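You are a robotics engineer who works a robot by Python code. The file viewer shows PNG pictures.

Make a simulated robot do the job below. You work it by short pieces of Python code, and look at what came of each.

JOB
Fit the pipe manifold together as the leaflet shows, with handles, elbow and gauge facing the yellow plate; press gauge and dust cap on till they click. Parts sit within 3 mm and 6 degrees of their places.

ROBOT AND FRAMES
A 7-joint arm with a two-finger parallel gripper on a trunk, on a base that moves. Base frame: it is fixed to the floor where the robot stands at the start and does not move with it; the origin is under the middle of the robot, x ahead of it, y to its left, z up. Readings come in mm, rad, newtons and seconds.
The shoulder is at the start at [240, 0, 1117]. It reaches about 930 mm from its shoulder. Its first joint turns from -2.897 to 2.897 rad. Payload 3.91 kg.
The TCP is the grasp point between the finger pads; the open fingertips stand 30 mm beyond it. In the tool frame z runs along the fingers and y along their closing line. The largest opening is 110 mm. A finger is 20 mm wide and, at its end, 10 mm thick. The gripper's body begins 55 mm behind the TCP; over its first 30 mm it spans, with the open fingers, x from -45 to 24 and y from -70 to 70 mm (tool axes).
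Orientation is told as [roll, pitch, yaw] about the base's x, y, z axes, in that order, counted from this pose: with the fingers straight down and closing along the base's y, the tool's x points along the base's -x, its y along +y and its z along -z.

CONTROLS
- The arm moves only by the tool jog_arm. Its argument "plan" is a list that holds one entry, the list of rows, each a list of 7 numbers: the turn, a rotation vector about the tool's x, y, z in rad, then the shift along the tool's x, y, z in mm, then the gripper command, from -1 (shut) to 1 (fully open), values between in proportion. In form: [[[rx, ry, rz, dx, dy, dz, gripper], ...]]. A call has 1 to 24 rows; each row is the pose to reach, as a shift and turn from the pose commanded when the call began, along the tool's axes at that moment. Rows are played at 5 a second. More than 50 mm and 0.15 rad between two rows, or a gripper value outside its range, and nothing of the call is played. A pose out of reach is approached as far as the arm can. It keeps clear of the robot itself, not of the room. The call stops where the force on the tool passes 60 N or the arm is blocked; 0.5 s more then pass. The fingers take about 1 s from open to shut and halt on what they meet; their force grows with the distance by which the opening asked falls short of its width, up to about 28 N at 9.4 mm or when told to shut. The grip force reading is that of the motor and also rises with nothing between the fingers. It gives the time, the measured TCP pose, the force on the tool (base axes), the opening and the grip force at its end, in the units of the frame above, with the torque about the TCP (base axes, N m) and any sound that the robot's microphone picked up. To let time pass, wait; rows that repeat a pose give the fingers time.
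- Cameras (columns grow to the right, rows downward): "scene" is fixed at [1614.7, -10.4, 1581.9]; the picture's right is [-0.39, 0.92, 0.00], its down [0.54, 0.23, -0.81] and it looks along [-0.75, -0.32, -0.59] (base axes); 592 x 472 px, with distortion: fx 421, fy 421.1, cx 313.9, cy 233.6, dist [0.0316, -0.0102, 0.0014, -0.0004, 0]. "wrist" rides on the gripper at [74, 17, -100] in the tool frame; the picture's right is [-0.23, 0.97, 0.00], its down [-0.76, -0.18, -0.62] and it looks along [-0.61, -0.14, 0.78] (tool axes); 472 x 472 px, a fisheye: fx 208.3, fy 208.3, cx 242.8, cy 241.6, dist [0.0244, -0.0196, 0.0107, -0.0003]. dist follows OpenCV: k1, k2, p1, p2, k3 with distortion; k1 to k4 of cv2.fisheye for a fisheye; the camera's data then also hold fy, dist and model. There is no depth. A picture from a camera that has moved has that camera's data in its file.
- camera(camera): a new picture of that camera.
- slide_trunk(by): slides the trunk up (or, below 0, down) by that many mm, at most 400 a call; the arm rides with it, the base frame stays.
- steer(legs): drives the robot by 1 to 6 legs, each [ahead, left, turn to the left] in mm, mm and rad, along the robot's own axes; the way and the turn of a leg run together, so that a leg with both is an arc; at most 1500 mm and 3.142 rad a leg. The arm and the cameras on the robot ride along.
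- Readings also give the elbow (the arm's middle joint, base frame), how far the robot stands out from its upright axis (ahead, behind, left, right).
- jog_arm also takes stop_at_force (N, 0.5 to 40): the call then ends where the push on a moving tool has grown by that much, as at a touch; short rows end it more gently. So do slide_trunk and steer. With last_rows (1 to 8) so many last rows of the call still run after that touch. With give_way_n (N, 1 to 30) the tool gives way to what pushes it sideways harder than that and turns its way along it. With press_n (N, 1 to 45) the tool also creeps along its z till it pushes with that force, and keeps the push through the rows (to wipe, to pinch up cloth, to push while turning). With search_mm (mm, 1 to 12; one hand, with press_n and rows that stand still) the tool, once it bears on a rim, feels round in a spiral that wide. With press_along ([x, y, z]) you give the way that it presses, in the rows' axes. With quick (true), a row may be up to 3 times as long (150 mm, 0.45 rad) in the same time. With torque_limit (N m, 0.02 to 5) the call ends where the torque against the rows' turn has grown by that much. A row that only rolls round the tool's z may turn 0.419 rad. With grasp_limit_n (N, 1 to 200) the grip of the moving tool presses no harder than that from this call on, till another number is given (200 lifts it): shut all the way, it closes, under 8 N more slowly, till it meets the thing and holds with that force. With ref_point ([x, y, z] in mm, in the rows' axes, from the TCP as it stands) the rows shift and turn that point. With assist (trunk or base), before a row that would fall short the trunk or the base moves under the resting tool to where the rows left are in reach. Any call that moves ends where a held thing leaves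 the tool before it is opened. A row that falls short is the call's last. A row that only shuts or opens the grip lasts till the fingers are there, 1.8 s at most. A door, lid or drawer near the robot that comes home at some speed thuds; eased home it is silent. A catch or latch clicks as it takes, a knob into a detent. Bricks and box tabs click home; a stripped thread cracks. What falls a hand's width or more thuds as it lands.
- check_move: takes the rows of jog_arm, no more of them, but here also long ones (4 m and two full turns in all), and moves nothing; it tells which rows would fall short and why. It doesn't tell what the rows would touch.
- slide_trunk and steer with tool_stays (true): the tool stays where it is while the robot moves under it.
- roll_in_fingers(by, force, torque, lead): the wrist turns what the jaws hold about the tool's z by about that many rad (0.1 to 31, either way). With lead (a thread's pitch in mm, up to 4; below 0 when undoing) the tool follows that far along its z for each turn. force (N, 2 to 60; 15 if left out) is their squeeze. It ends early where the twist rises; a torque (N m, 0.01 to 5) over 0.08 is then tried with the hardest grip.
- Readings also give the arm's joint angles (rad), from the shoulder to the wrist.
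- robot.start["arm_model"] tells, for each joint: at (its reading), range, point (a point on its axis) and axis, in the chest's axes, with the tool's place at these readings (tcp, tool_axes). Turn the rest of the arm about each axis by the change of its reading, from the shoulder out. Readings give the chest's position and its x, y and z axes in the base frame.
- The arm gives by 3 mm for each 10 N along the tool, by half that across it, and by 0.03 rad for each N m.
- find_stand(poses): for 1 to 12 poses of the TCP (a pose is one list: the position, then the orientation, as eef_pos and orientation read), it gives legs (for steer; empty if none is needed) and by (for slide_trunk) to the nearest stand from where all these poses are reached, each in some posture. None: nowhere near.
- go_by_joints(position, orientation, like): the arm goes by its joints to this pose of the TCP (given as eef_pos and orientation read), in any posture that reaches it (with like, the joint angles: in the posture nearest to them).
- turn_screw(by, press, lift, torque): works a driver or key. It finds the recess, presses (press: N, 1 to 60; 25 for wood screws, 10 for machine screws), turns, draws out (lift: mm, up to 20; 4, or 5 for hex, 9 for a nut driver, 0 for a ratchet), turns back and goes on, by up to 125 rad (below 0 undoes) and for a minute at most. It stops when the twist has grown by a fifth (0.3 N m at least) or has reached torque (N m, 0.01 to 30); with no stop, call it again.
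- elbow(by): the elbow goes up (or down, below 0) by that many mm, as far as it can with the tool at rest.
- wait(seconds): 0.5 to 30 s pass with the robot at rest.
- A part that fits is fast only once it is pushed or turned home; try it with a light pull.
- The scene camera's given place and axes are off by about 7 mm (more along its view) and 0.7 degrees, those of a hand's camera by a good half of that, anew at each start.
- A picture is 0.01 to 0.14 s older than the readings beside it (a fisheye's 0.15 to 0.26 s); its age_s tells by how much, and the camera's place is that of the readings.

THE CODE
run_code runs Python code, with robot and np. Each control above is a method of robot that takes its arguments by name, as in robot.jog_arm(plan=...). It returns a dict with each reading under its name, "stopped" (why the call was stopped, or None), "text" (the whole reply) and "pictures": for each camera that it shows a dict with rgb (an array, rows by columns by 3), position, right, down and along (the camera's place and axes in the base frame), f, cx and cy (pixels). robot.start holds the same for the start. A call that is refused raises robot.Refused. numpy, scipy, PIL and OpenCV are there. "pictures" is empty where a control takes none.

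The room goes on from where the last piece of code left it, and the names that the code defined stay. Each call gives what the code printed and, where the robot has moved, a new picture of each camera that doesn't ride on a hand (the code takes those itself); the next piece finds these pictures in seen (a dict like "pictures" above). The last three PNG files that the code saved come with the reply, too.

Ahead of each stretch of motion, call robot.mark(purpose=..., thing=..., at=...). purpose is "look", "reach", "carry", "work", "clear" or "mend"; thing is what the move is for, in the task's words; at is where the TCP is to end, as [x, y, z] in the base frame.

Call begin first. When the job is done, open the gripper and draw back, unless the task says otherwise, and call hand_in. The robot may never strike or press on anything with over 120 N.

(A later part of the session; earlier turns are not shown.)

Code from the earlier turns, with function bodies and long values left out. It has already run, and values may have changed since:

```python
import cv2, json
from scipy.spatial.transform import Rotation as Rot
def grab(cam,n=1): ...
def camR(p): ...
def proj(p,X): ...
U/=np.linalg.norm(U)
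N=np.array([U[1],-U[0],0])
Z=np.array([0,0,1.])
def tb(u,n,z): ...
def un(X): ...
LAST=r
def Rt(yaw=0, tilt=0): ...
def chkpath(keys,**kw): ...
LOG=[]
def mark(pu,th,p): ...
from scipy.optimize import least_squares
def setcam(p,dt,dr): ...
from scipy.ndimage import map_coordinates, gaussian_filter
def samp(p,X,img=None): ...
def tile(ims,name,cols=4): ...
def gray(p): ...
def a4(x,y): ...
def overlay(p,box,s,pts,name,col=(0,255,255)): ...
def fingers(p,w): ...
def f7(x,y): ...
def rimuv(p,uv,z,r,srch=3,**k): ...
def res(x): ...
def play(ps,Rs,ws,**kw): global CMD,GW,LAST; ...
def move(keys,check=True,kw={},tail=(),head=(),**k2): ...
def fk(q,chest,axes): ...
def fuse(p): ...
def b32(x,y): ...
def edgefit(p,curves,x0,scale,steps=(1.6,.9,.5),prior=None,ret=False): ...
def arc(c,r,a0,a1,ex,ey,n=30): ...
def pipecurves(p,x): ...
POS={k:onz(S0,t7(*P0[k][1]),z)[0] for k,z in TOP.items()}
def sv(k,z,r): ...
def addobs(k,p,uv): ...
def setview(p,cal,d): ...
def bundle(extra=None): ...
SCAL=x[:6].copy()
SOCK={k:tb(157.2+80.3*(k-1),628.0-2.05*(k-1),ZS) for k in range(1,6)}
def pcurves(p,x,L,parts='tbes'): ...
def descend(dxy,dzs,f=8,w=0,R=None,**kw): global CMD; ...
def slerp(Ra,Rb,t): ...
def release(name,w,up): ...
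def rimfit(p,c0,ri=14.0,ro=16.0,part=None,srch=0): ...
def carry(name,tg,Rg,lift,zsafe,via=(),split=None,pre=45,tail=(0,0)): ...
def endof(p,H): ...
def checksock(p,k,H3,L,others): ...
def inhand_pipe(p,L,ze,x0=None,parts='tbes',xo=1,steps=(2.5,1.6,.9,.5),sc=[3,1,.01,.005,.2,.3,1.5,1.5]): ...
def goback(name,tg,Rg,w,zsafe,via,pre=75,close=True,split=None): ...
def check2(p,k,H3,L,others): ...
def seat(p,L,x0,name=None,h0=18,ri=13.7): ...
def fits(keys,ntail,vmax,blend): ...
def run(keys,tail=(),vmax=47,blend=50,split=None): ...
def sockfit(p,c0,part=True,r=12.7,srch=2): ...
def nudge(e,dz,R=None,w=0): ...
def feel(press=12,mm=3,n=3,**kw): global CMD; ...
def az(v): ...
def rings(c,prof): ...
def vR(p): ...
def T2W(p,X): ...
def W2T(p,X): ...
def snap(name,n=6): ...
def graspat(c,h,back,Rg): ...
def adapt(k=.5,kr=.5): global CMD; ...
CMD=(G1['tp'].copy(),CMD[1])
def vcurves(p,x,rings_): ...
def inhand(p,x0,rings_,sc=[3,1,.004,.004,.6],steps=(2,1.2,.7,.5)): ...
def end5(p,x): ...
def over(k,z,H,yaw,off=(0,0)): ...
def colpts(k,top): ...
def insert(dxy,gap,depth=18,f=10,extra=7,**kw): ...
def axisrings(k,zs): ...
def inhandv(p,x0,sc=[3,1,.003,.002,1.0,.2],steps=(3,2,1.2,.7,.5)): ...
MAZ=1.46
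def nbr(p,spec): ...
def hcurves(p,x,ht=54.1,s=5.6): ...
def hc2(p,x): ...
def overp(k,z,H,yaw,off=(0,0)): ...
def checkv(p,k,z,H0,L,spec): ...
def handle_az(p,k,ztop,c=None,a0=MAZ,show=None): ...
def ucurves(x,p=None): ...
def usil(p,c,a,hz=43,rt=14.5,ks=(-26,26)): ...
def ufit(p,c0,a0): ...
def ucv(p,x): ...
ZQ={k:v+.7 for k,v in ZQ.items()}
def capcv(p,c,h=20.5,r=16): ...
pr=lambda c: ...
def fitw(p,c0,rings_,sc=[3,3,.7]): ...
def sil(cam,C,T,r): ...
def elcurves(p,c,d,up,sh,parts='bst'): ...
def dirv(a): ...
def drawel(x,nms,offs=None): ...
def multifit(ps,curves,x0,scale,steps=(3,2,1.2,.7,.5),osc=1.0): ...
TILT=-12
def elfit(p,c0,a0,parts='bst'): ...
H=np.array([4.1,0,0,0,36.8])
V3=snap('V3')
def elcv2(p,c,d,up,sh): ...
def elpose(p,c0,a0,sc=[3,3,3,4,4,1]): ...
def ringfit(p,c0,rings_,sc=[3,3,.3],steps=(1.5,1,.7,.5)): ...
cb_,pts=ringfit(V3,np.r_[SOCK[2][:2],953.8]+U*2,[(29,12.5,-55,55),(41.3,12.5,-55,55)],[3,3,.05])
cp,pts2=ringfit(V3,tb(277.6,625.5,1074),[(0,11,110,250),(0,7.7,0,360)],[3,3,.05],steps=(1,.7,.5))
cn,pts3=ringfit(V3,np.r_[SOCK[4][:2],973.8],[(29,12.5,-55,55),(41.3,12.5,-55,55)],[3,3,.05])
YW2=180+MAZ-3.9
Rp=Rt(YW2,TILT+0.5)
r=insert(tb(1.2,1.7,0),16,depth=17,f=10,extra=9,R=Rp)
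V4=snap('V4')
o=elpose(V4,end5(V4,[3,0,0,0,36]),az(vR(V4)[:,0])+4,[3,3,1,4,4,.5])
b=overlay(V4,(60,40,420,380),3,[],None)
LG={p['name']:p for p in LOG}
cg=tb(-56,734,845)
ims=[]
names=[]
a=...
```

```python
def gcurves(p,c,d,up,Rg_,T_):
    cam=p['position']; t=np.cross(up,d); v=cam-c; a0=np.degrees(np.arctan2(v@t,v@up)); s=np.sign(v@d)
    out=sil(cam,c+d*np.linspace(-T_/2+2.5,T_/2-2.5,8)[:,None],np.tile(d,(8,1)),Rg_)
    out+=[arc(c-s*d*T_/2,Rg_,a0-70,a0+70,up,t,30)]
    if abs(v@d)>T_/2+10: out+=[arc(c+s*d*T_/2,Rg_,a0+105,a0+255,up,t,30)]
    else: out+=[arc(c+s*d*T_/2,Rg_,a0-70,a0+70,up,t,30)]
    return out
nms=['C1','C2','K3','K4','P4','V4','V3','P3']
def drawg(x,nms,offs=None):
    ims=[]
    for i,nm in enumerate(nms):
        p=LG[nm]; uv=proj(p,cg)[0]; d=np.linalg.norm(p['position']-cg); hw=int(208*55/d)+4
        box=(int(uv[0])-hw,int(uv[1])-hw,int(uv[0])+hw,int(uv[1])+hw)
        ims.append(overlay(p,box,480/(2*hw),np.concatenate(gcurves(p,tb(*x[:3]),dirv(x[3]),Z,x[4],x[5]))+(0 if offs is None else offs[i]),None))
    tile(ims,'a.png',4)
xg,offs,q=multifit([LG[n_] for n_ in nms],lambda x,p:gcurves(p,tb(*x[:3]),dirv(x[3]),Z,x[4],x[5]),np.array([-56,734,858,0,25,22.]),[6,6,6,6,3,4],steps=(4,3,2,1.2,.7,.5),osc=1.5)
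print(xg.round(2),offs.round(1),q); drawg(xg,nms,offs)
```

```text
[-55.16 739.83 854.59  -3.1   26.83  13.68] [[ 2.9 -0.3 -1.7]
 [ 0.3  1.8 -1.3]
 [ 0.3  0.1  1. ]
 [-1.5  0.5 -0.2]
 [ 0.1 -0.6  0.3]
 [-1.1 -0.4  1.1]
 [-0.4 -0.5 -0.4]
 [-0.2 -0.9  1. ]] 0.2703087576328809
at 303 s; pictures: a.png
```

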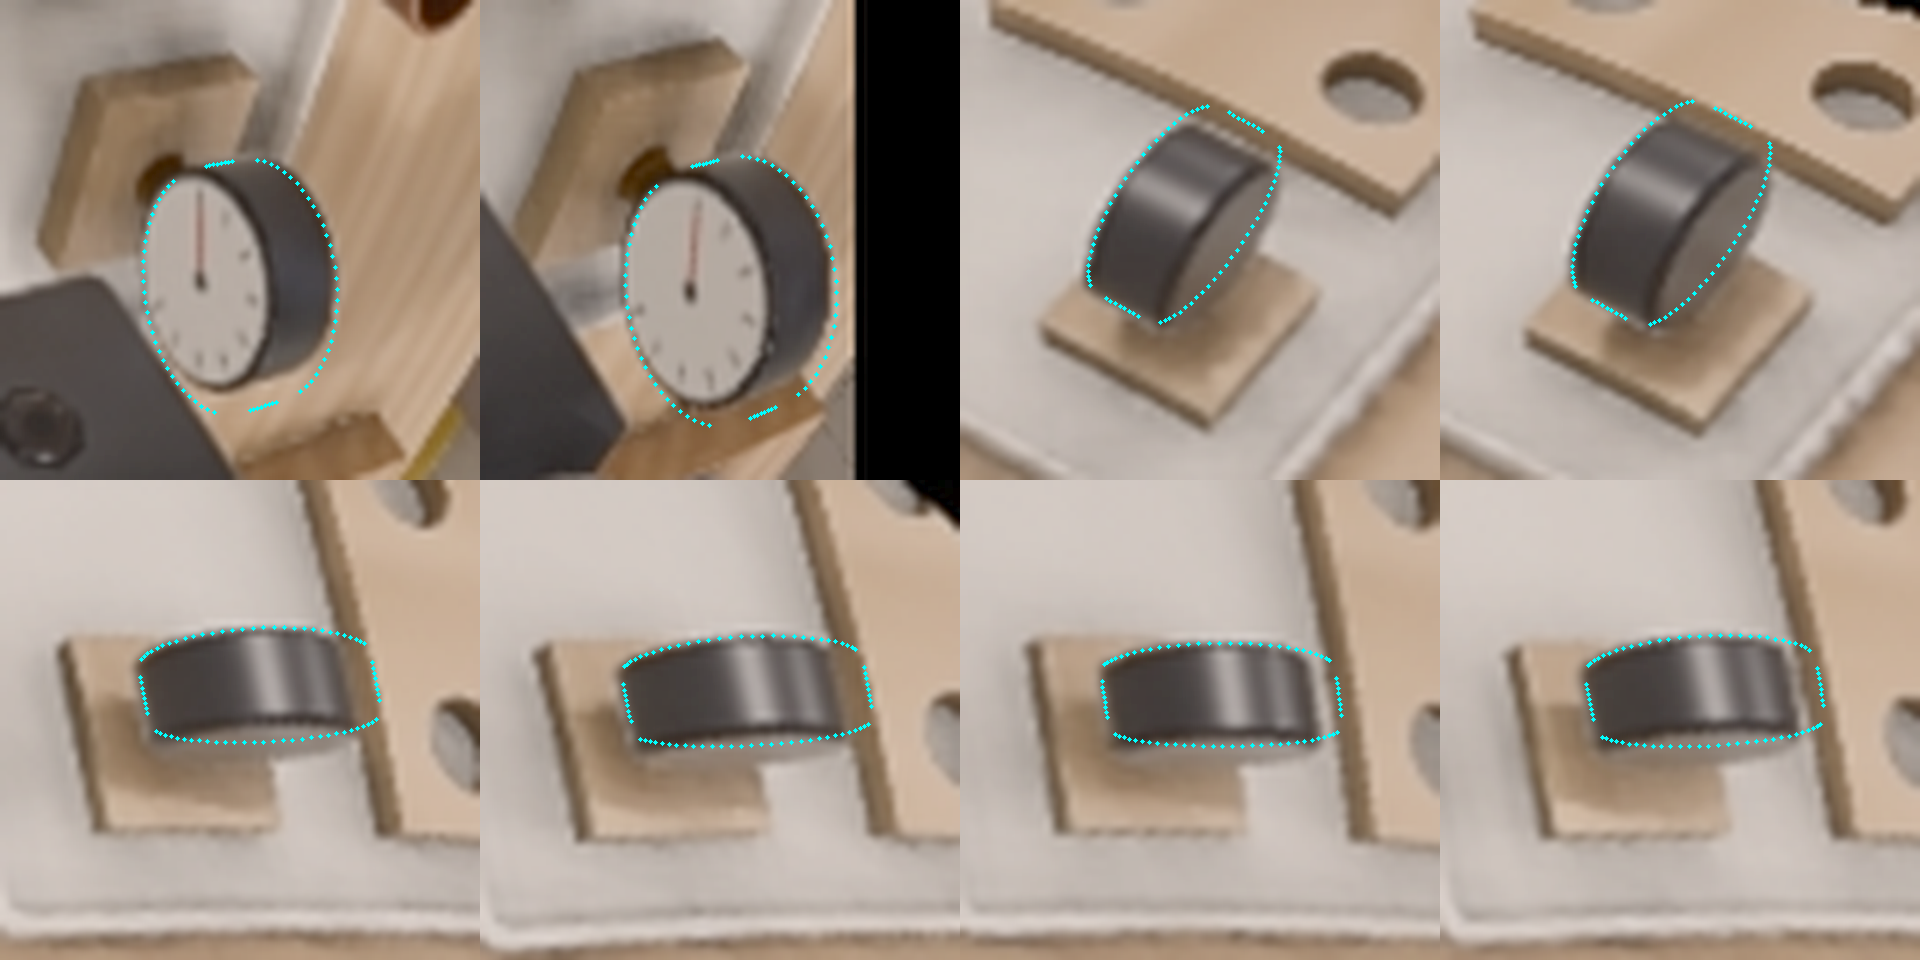

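```python
xg,offs,q=multifit([LG[n_] for n_ in nms],lambda x,p:gcurves(p,tb(*x[:3]),dirv(x[3]),Z,x[4],x[5]),np.array([-53.5,738.5,852,-2,23.5,19.]),[6,6,6,6,1,2],steps=(1.5,1.2,1,.7,.5),osc=1.5)
print(xg.round(2),offs.round(1),q); drawg(xg,nms,offs)
```

```text
[-53.98 738.12 851.12  -0.88  23.5   20.85] [[ 1.  -0.3 -1.7]
 [-0.6  1.  -0.4]
 [ 1.3 -0.2  0.3]
 [-0.6 -0.2 -0.2]
 [ 0.2  0.   0.5]
 [-0.9 -0.2  0.1]
 [-0.5 -0.1  0.5]
 [-0.  -0.   0.9]] 0.132961998343814
at 303 s; pictures: a.png
```

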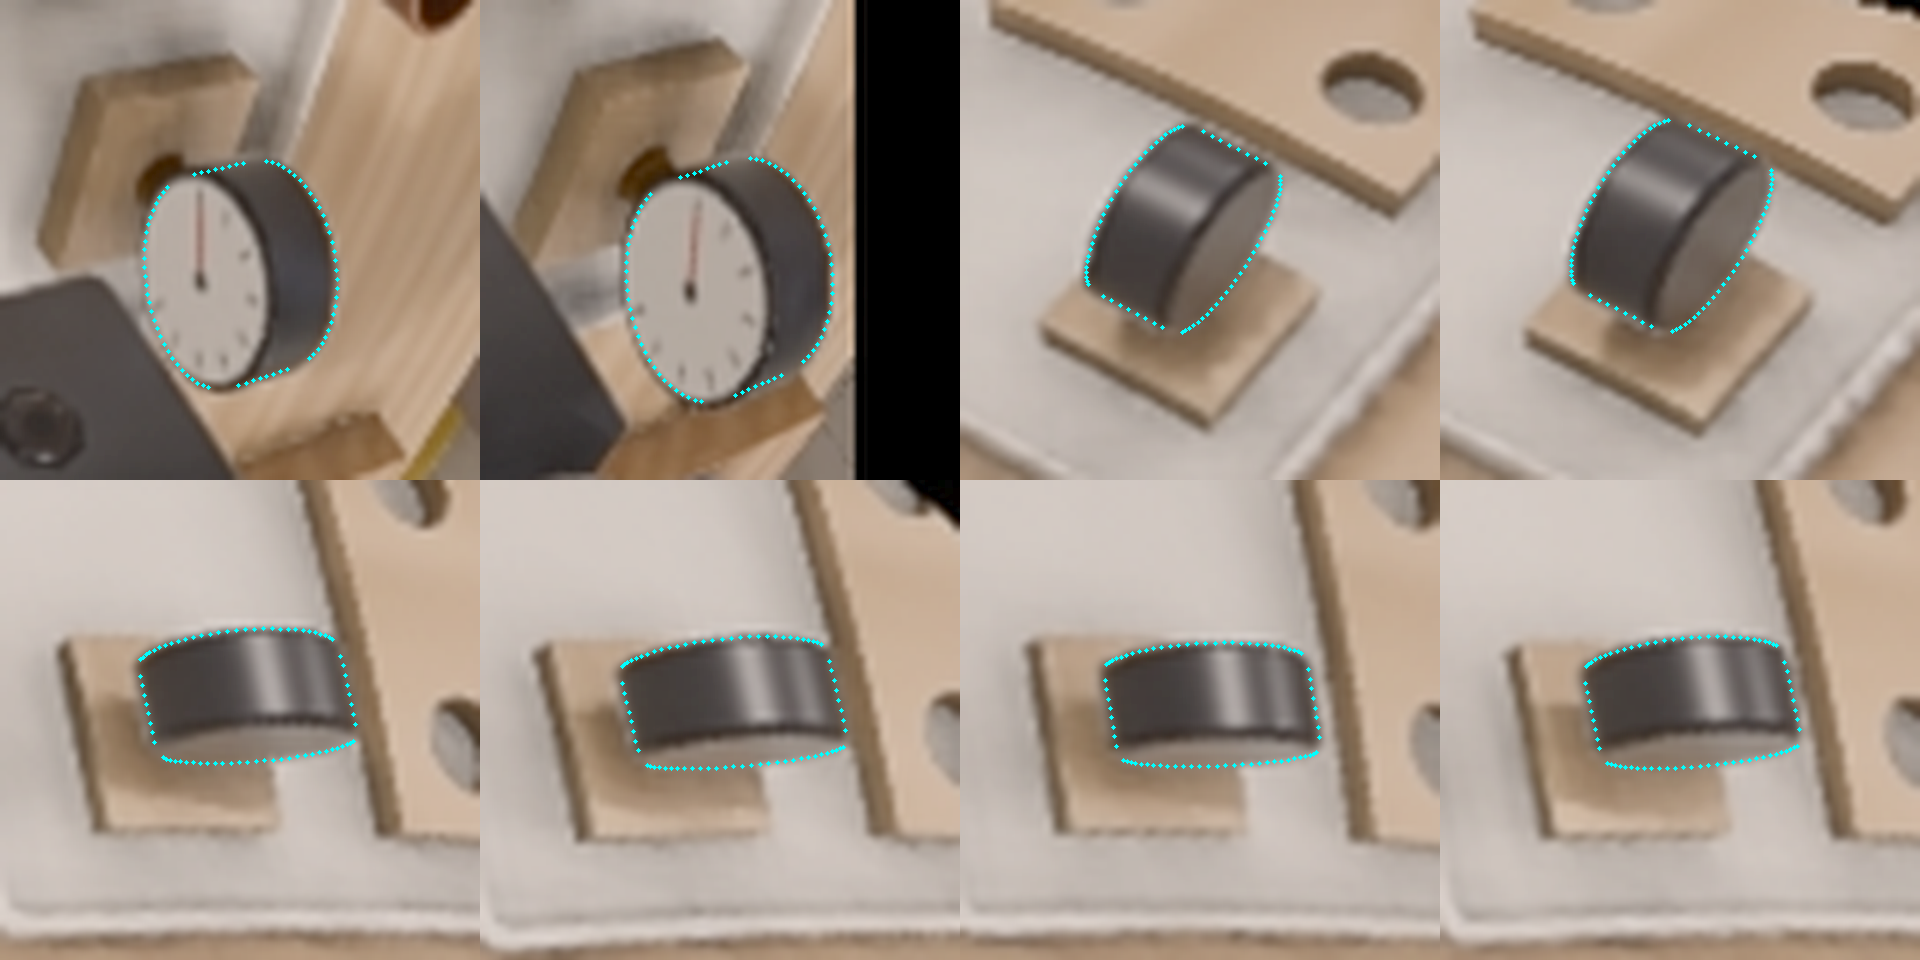

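```python
POS['gauge']=tb(*xg[:3])
release('elbow',48,60); adapt(.5,.3)
Rold=CMD[1]; TILT=0; Rg=Rt(180+xg[3],0)
g=POS['gauge']+Z*12
mark('reach','gauge',g)
hv=g+Z*52
keys=[(CMD[0]+Z*72-N*4,Rold,50),(tb(50,660,1128),Rt(179,-6),60),(hv+Z*70,Rg,70),(hv,Rg,70)]
print(chkpath(keys+[(g,Rg)]))
r=run(keys,tail=[70,70]); adapt(.3,.3)
X1=snap('X1'); LG['X1']=X1
def gfit(p,c0,a0,sc=[3,3,1,3,.3,.5]):
    cv=lambda x:gcurves(p,c0+tb(*x[:3]),dirv(a0+x[3]),Z,xg[4]+x[4],xg[5]+x[5])
    x,q=edgefit(p,cv,np.zeros(6),sc,steps=(2,1.2,.7,.5)); print(x.round(2),round(q,2)); return c0+tb(*x[:3]),a0+x[3],np.concatenate(cv(x))
c,a_,pts=gfit(X1,POS['gauge'],xg[3])
a=overlay(X1,(170,110,320,260),6,pts,None); b=overlay(X1,(170,110,320,260),6,[],None); tile([a,b],'x1.png')
```

```text
err [-0.15  1.5  -0.2 ] [-0.01 -6.05  2.5 ]
t 303.7 tcp(u,n,z) [ 157.62  626.11 1060.6 ] rp [-0.003, 0.206] yaw 177.7 F [-0.4, -0.2, -0.7] w 47.9 gf 0.1 elbow [ 188.  242. 1149.] q [-1.98  1.61  1.21  2.12  1.38  1.66 -0.15]  
    ['mean force: [0.0, 0.19, 2.08]', "joints allow a turn about the tool's z of: [3.142, -2.793]"]
(14, 'every row is in reach')
  err [-1.6   0.43 -3.32] [ 1.86  3.54 -1.33]
t 306.6 tcp(u,n,z) [-55.58 738.55 911.8 ] rp [0.0, -0.004] yaw 179.0 F [-0.3, -0.2, -0.3] w 70.0 gf 0.0 elbow [ 181.  476. 1191.] q [-1.32  1.77  1.7   2.16  1.48  1.35 -0.81]  
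    ['mean force: [0.1, -0.14, -0.26]', "joints allow a turn about the tool's z of: [3.665, -2.094]"]
[-0.45  2.62  0.04 -1.02  0.71 -1.26] 0.17
at 307 s; pictures: scene, x1.png
```

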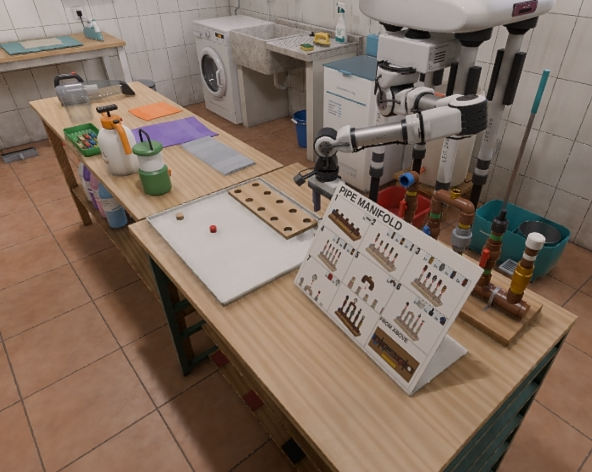

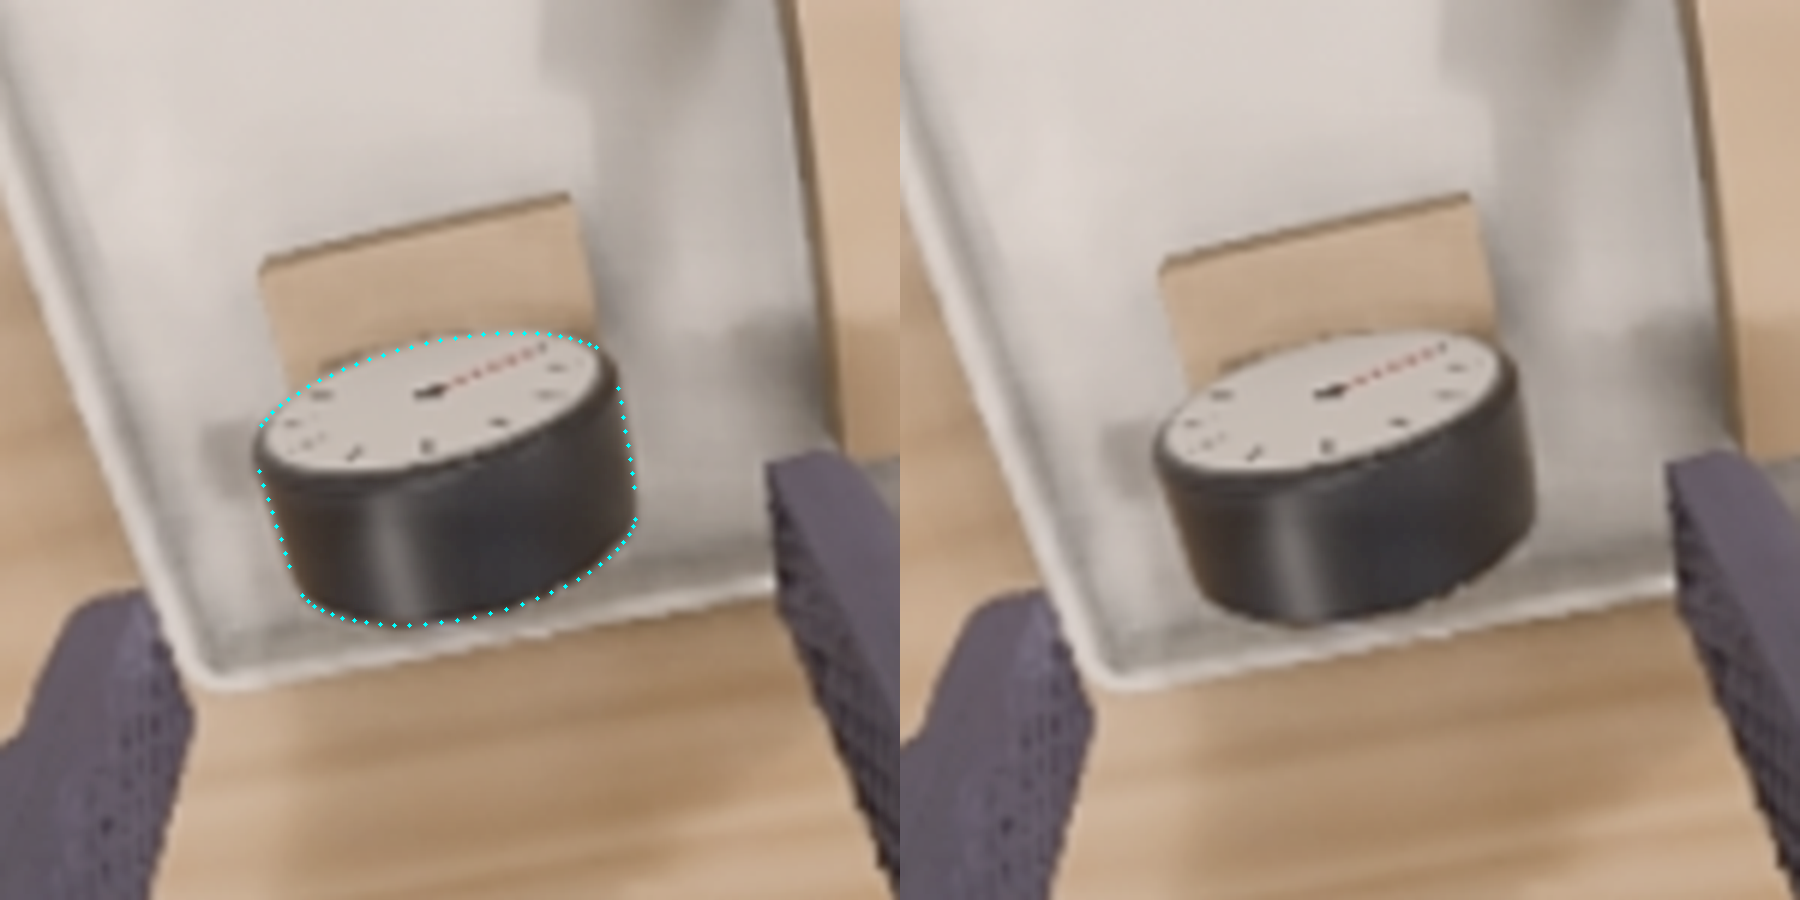

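```python
print(un(c),a_, un(X1['tp']), un(np.array(LAST['eef_pos'])))
Rg=Rt(180-1.5,0)
g=c+Z*13-N*0.8+U*0.3
mark('reach','gauge',g)
r=move([(g,Rg,60)],vmax=18,tail=[60,0]); adapt(.3,.3)
X2=snap('X2'); LG['X2']=X2
xg[4]=24.1; xg[5]=20
c2_,a2_,pts=gfit(X2,c,a_)
print(W2T(X2,c2_), a2_, az(vR(X2)[:,0]))
a=overlay(X2,(170,130,320,280),6,pts,None); b=overlay(X2,(170,130,320,280),6,[],None); tile([a,b],'x2.png')
```

```text
[-54.43 740.74 851.16] -1.898662356244036 [-55.66 737.99 911.2 ] [-55.58 738.55 911.8 ]
  err [-0.5   0.48  0.14] [1.89 3.52 3.48]
t 309.1 tcp(u,n,z) [-54.63 740.42 864.3 ] rp [0.0, -0.004] yaw 178.7 F [0.0, 0.0, 0.0] w 48.6 gf 28.3 elbow [ 179.  487. 1168.] q [-1.29  1.71  1.81  2.14  1.58  1.3  -0.82]  
    ['mean force: [0.19, -0.07, -0.03]', "joints allow a turn about the tool's z of: [3.665, -2.094]"]
[-0.36 -0.53  0.14 -0.22  0.15 -0.54] 0.17
[-0.9   0.1  13.06] -2.122358083004648 -1.3112666730203724
at 309 s; pictures: scene, x2.png
```

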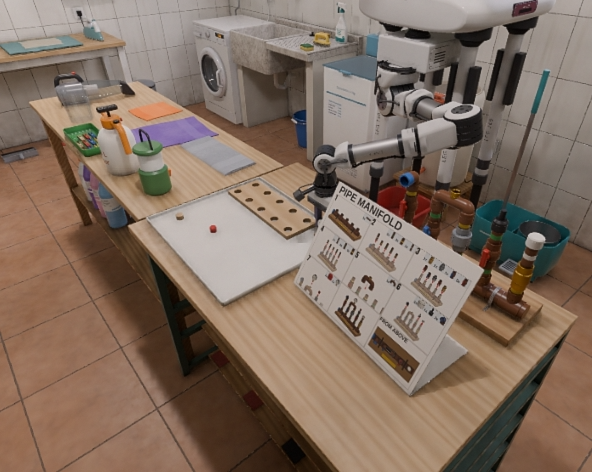

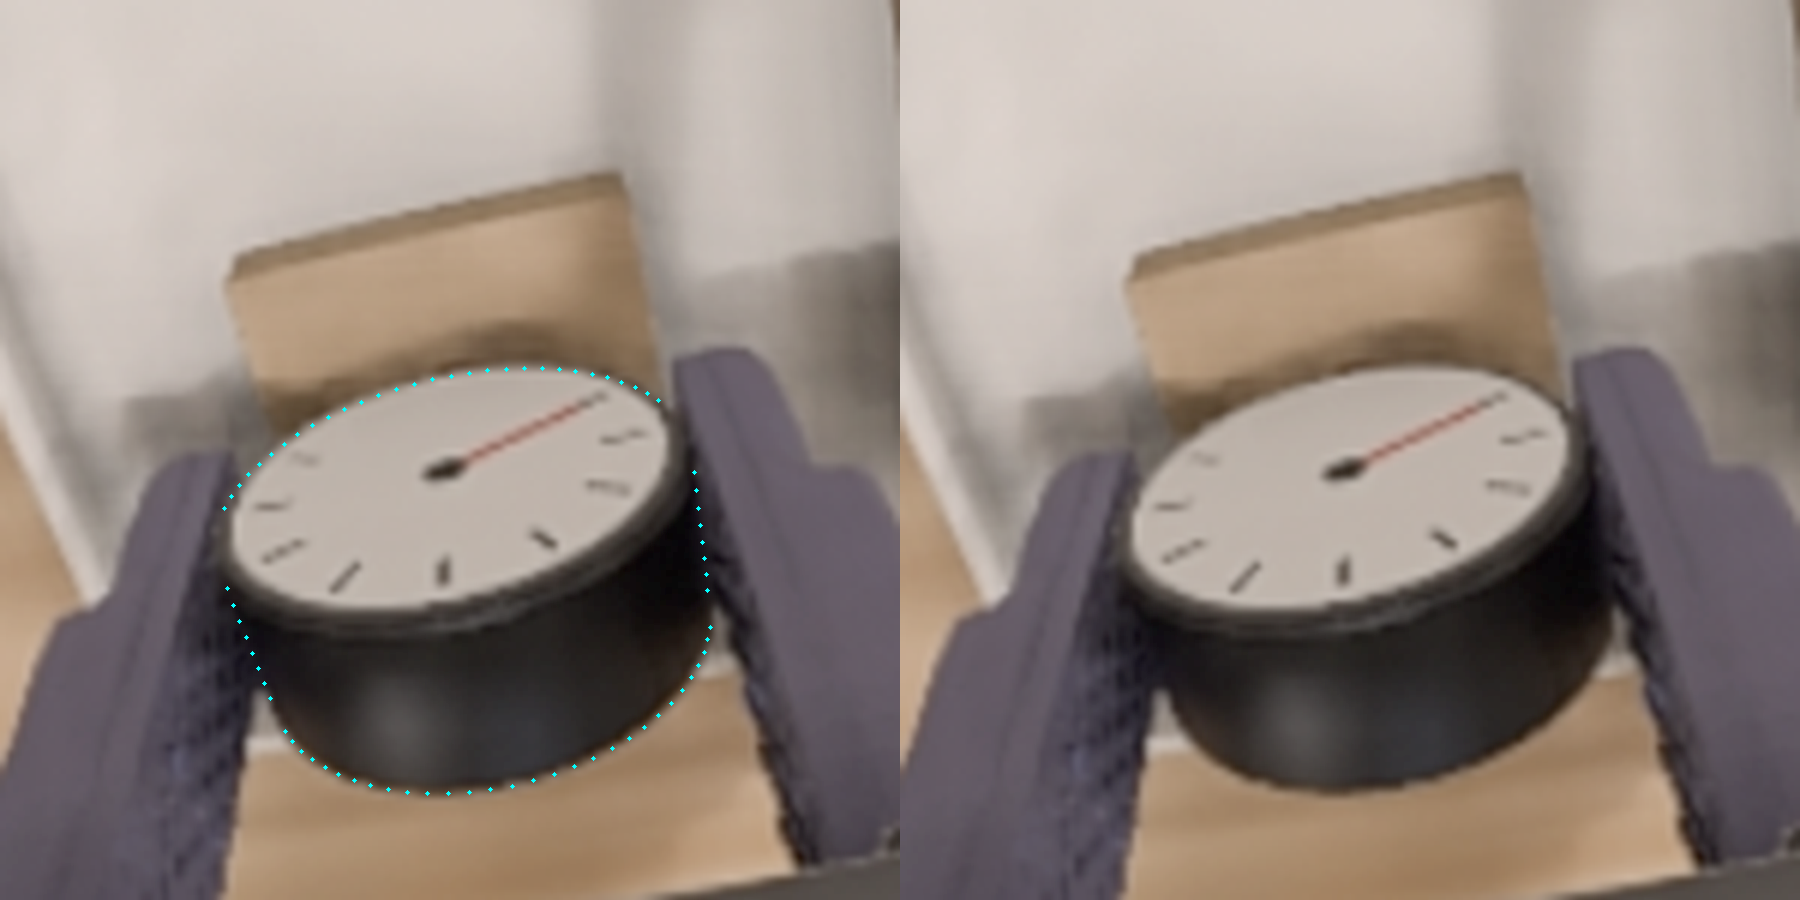

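```python
H=np.array([-0.9,0,0,0,60.3]); YW=180+MAZ+0.4; Rp=Rt(YW,0)
PT=tb(277.2,625.7,1074)
hv=PT+Z*15-Rp@np.array([H[0],0,H[4]])
mark('carry','gauge',hv-Z*28)
keys=[(CMD[0]+Z*110,CMD[1]),(tb(-25,690,1120),Rp),(tb(70,632,1172),Rp),(np.r_[hv[:2],1172]-U*5,Rp),(hv,Rp)]
r=run(keys,tail=[0,0],split=2,blend=45)
adapt(.3,.3)
X3=snap('X3'); LG['X3']=X3
c3_,a3_,pts=gfit(X3,T2W(X3,[-.9,0,13]),az(vR(X3)[:,0]))
print(W2T(X3,c3_),a3_,un(c3_))
a=overlay(X3,(190,140,300,260),8,np.concatenate([pts,arc(PT,11,0,360,U,N),arc(c3_-Z*47.2,6,0,360,U,N,20)]),None); b=overlay(X3,(190,140,300,260),8,[],None); tile([a,b],'x3.png')
overlay(X3,(60,60,420,330),4,[],'x3b.png');
S6=grab('scene',8); S6['pos0']=S6['position'].copy(); S6['R0']=camR(S6); setcam(S6,SCAL[:3],SCAL[3:])
uv=proj(S6,PT)[0].astype(int); overlay(S6,(uv[0]-35,uv[1]-50,uv[0]+35,uv[1]+25),12,[],'x3c.png');
```

```text
err [ 0.06 -2.03  1.6 ] [-2.6  -3.2  -3.16]
t 312.9 tcp(u,n,z) [ 277.29  624.57 1150.9 ] rp [0.001, 0.004] yaw 181.7 F [0.2, 0.0, -1.2] w 48.6 gf 28.8 elbow [ 187.  294. 1241.] q [-1.84  1.86  1.26  1.58  1.27  1.87  0.14]  
    ['mean force: [-0.17, -0.26, -0.84]', "joints allow a turn about the tool's z of: [2.793, -0.873]"]
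[-0.06  0.13  0.07 -1.75  0.12 -0.41] 0.23
[-0.77  0.06 12.93] -0.03618401598895726 [ 276.73  623.02 1137.98]
at 313 s; pictures: scene, x3.png, x3b.png, x3c.png
```

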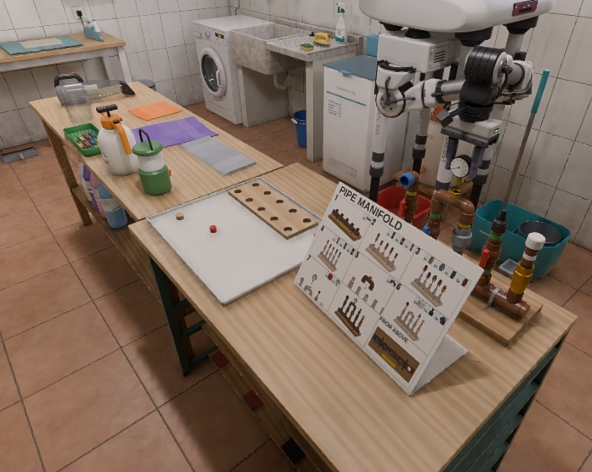

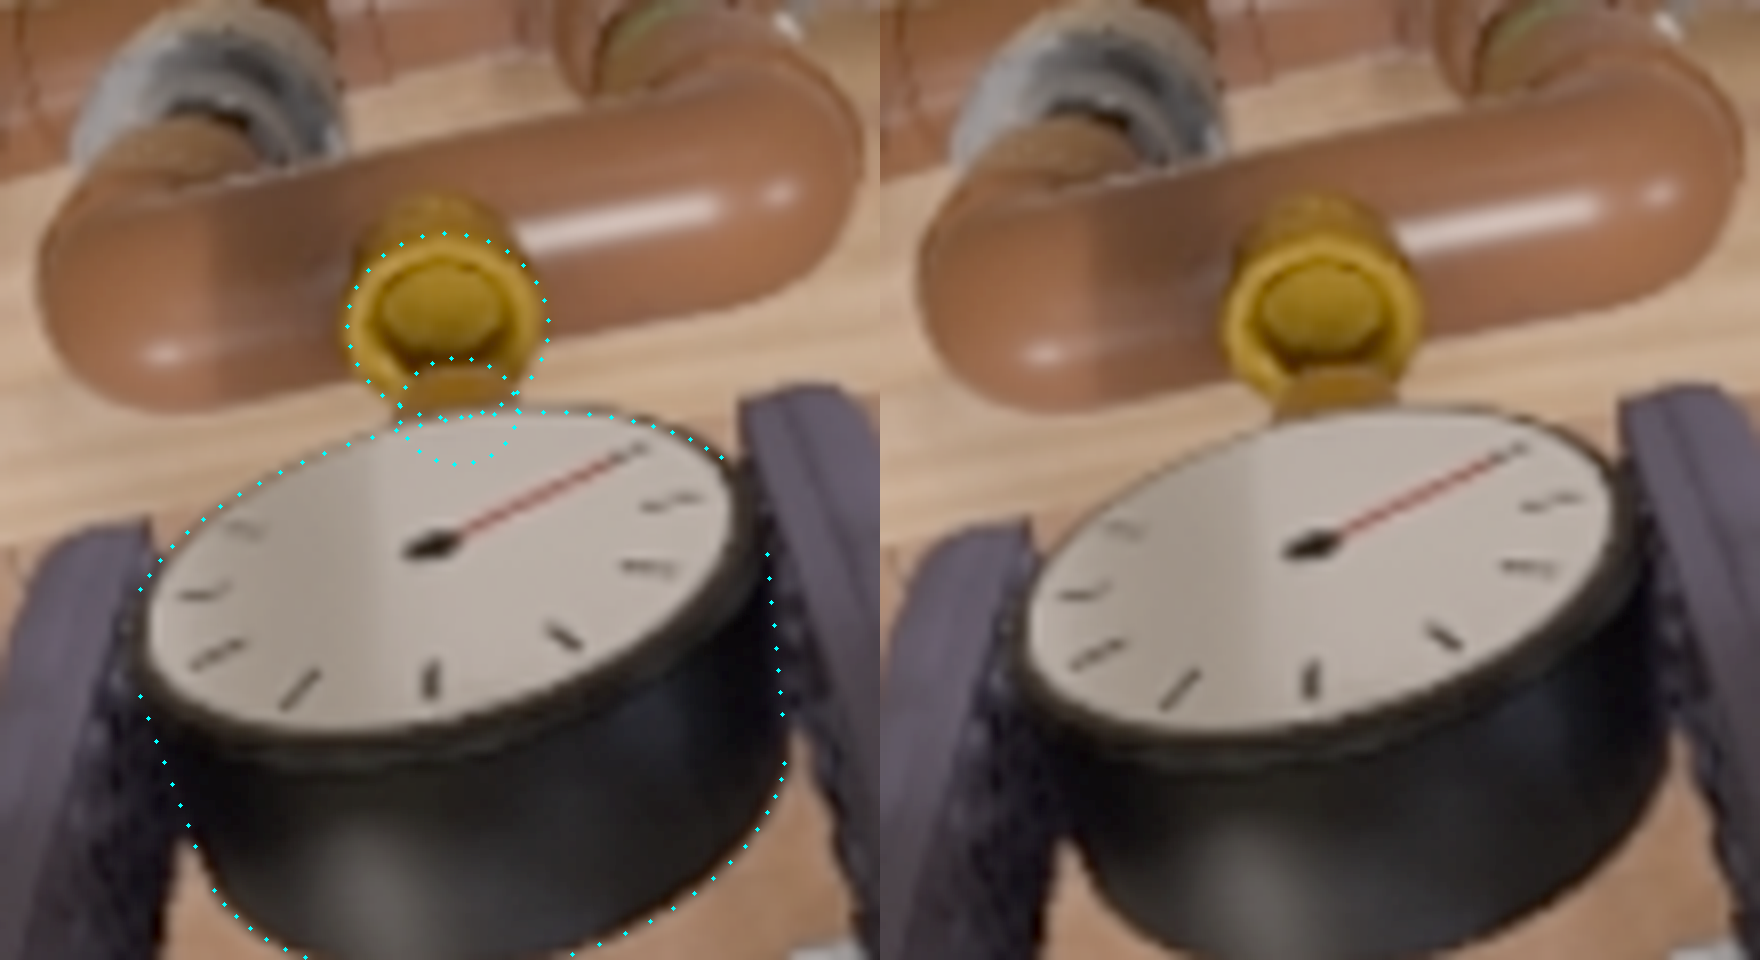

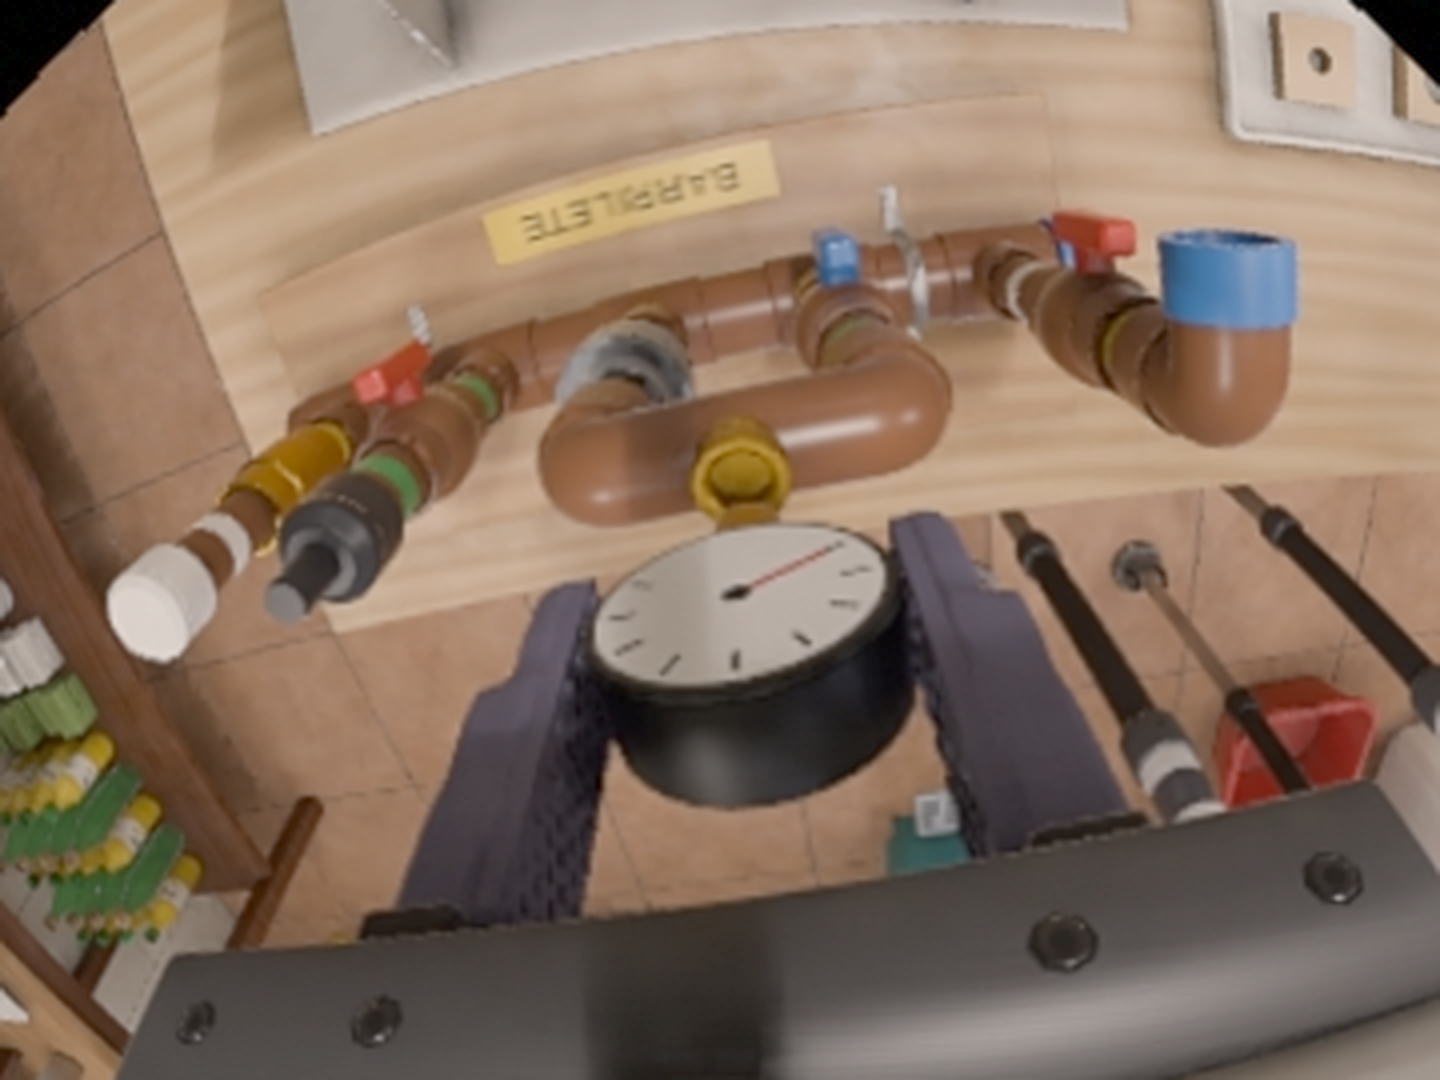

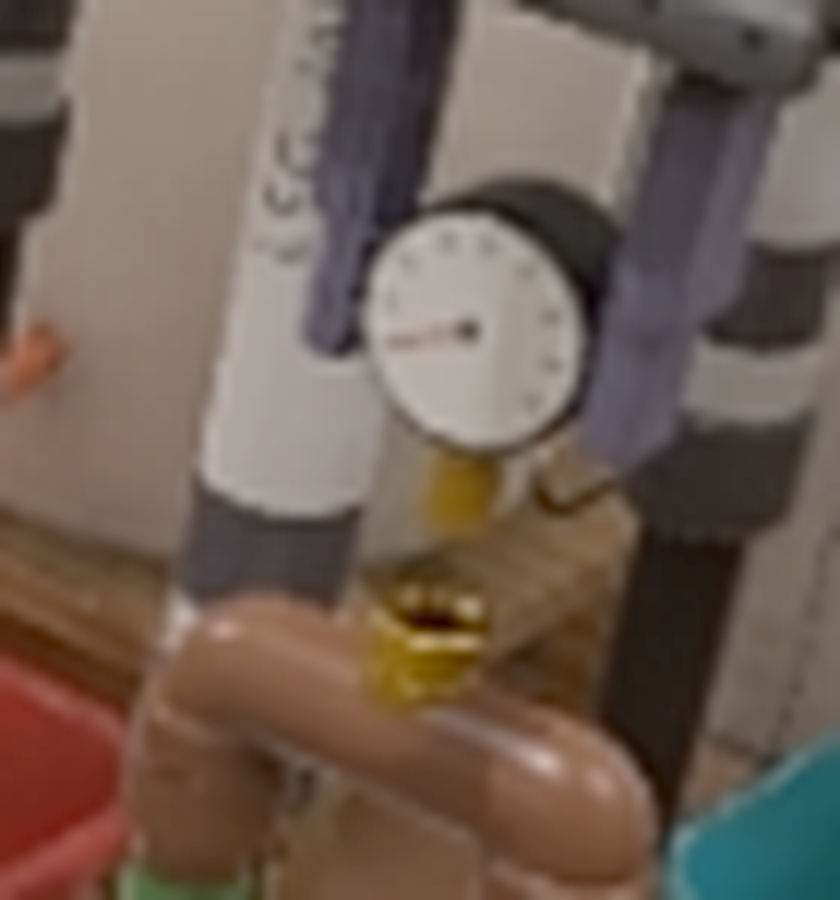

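```python
cp,pts2=ringfit(X3,PT,[(0,11,60,140),(0,11,-140,-60),(0,7.7,-90,90)],[3,3,.05],steps=(1,.7,.5))
# dial ticks -> pose
tk=np.array([(627,453),(672,502),(651,569),(563,637),(431,681),(300,691),(217,656),(205,594),(244,528)])/8+np.array([190,140])-.5
hub=np.array([432,547])/8+np.array([190,140])-.5
g_=gray(X3)
def refine(uv,r=2.0):
    for _ in range(4):
        o=np.arange(-4,4.01,.25); A,B=np.meshgrid(o,o); v=map_coordinates(g_.astype(np.float32),[uv[1]+B,uv[0]+A],order=3); m=(A/1.8)**2+B**2<r*r
        w=np.clip(np.median(v[m])-v-3,0,None)*m; uv=uv+np.array([(w*A).sum(),(w*B).sum()])/w.sum()*.7
    return uv
def dial(x):
    d=dirv(x[3]); t=np.cross(Z,d); Rr=Rot.from_rotvec(np.radians(x[4])*t).as_matrix()@Rot.from_rotvec(np.radians(x[5])*d).as_matrix()
    c=tb(*x[:3]); d,t,up=Rr@d,Rr@t,Rr@Z
    th=np.radians(np.linspace(-x[7],x[7],9))[:,None]
    return c+d*11+x[6]*(np.cos(th)*up+np.sin(th)*t), c,d,t,up
x0=np.r_[un(c3_),1.7,0,0,18,120]
f=least_squares(lambda x:np.r_[(proj(X3,dial(x)[0])-tk).ravel(),(x-x0)/np.array([3,1,.5,3,5,5,2,20])*.2],x0); print(f.x.round(2),np.abs(f.fun).max())
P_,c_,d_,t_,up_=dial(f.x)
st=c_-up_*47.2; print('stem',un(st))
a=overlay(X3,(225,155,270,200),20,np.concatenate([pts2,arc(st,5,-90,90,N,U,14),arc(st+up_*1.5,6.5,-90,90,N,U,14),arc(st+up_*10,6.5,-90,90,N,U,14)]),None); b=overlay(X3,(225,155,270,200),20,[],None); tile([a,b],'x3.png')
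```

```text
[ 277.51  626.41 1074.  ] 0.33
[ 276.58  622.88 1138.      1.93   -0.33   -0.28   17.98  120.32] 0.3594242878476166
stem [ 276.36  623.16 1090.8 ]
at 313 s; pictures: x3.png
```

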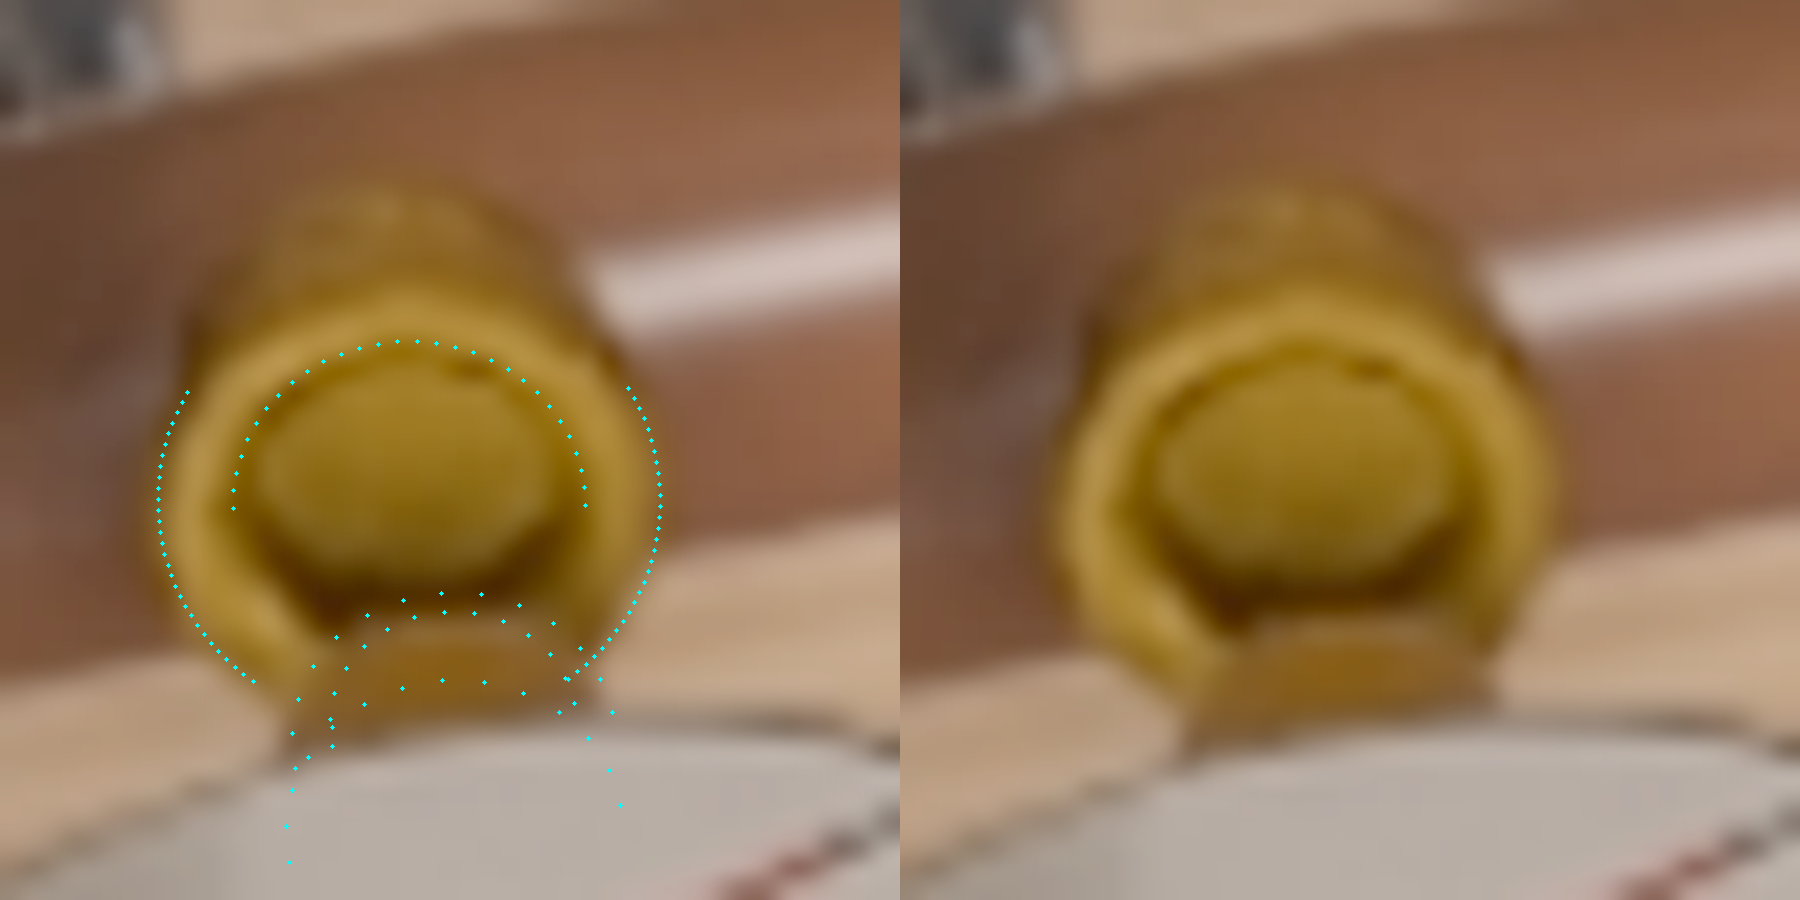

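```python
mark('work','gauge',PT+Z*(60.3-12))
r=insert(tb(0.9,1.7,0),17,depth=12,f=8,extra=9)
print('stem z',r['eef_pos'][2]-60.2); print(r['text'])
X4=snap('X4'); LG['X4']=X4
c4_,a4_,pts=gfit(X4,T2W(X4,[-.8,0,13]),az(vR(X4)[:,0]))
print(W2T(X4,c4_),a4_,un(c4_))
a=overlay(X4,(190,140,300,260),8,[],None)
S7=grab('scene',8); S7['pos0']=S7['position'].copy(); S7['R0']=camR(S7); setcam(S7,SCAL[:3],SCAL[3:])
uv=proj(S7,PT)[0].astype(int); b=overlay(S7,(uv[0]-35,uv[1]-50,uv[0]+35,uv[1]+25),12,[],None); tile([a,b],'x4.png')
```

```text
t 315.8 tcp(u,n,z) [ 278.96  627.87 1122.4 ] rp [0.0, 0.001] yaw 181.9 F [-1.1, 0.2, 2.5] w 48.6 gf 28.2 elbow [ 188.  291. 1246.] q [-1.86  1.88  1.35  1.6   1.25  1.77  0.15] STOP stopped in row 12: the force on the tool changed by as much as was asked; the commanded pose now lies on the row's line, as far along as the tool got
    ["joints allow a turn about the tool's z of: [2.793, -0.698]", 'heard: snap', "stopped in row 12: the force on the tool changed by as much as was asked; the commanded pose now lies on the row's line, as far along as the tool got"]
stem z 1062.2
time_s: 315.8
eef_pos: [686.2, -34.2, 1122.4]
orientation: [0.0, 0.001, 2.706]
force: [-1.1, 0.2, 2.5]
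wrist_torque: [0.0, 0.08, 0.02]
width: 48.6
grasp_force: 28.2
joint angles: [-1.857, 1.88, 1.347, 1.604, 1.248, 1.773, 0.147]
elbow: [344.6, 36.7, 1246.4]
joints allow a turn about the tool's z of: [2.793, -0.698]
trunk travel left (down, up): [-642.0, 41.0]
robot x, y, heading: [30.9, -187.2, -0.476]
stands out: [616.0, 340.0, 491.0, 340.0]
chest position: [154.6, -248.3, 1125.5]
chest axes: [[0.8888, -0.4582, 0.0001], [0.4582, 0.8888, 0.0001], [-0.0001, 0.0, 1.0]]
heard: snap
stopped in row 12: the force on the tool changed by as much as was asked; the commanded pose now lies on the row's line, as far along as the tool got
[-0.14  0.1   0.08  0.14  0.1  -0.24] 0.16
[-0.7   0.14 12.92] 1.915527805817997 [ 278.72  627.1  1109.1 ]
at 316 s; pictures: scene, x4.png
```

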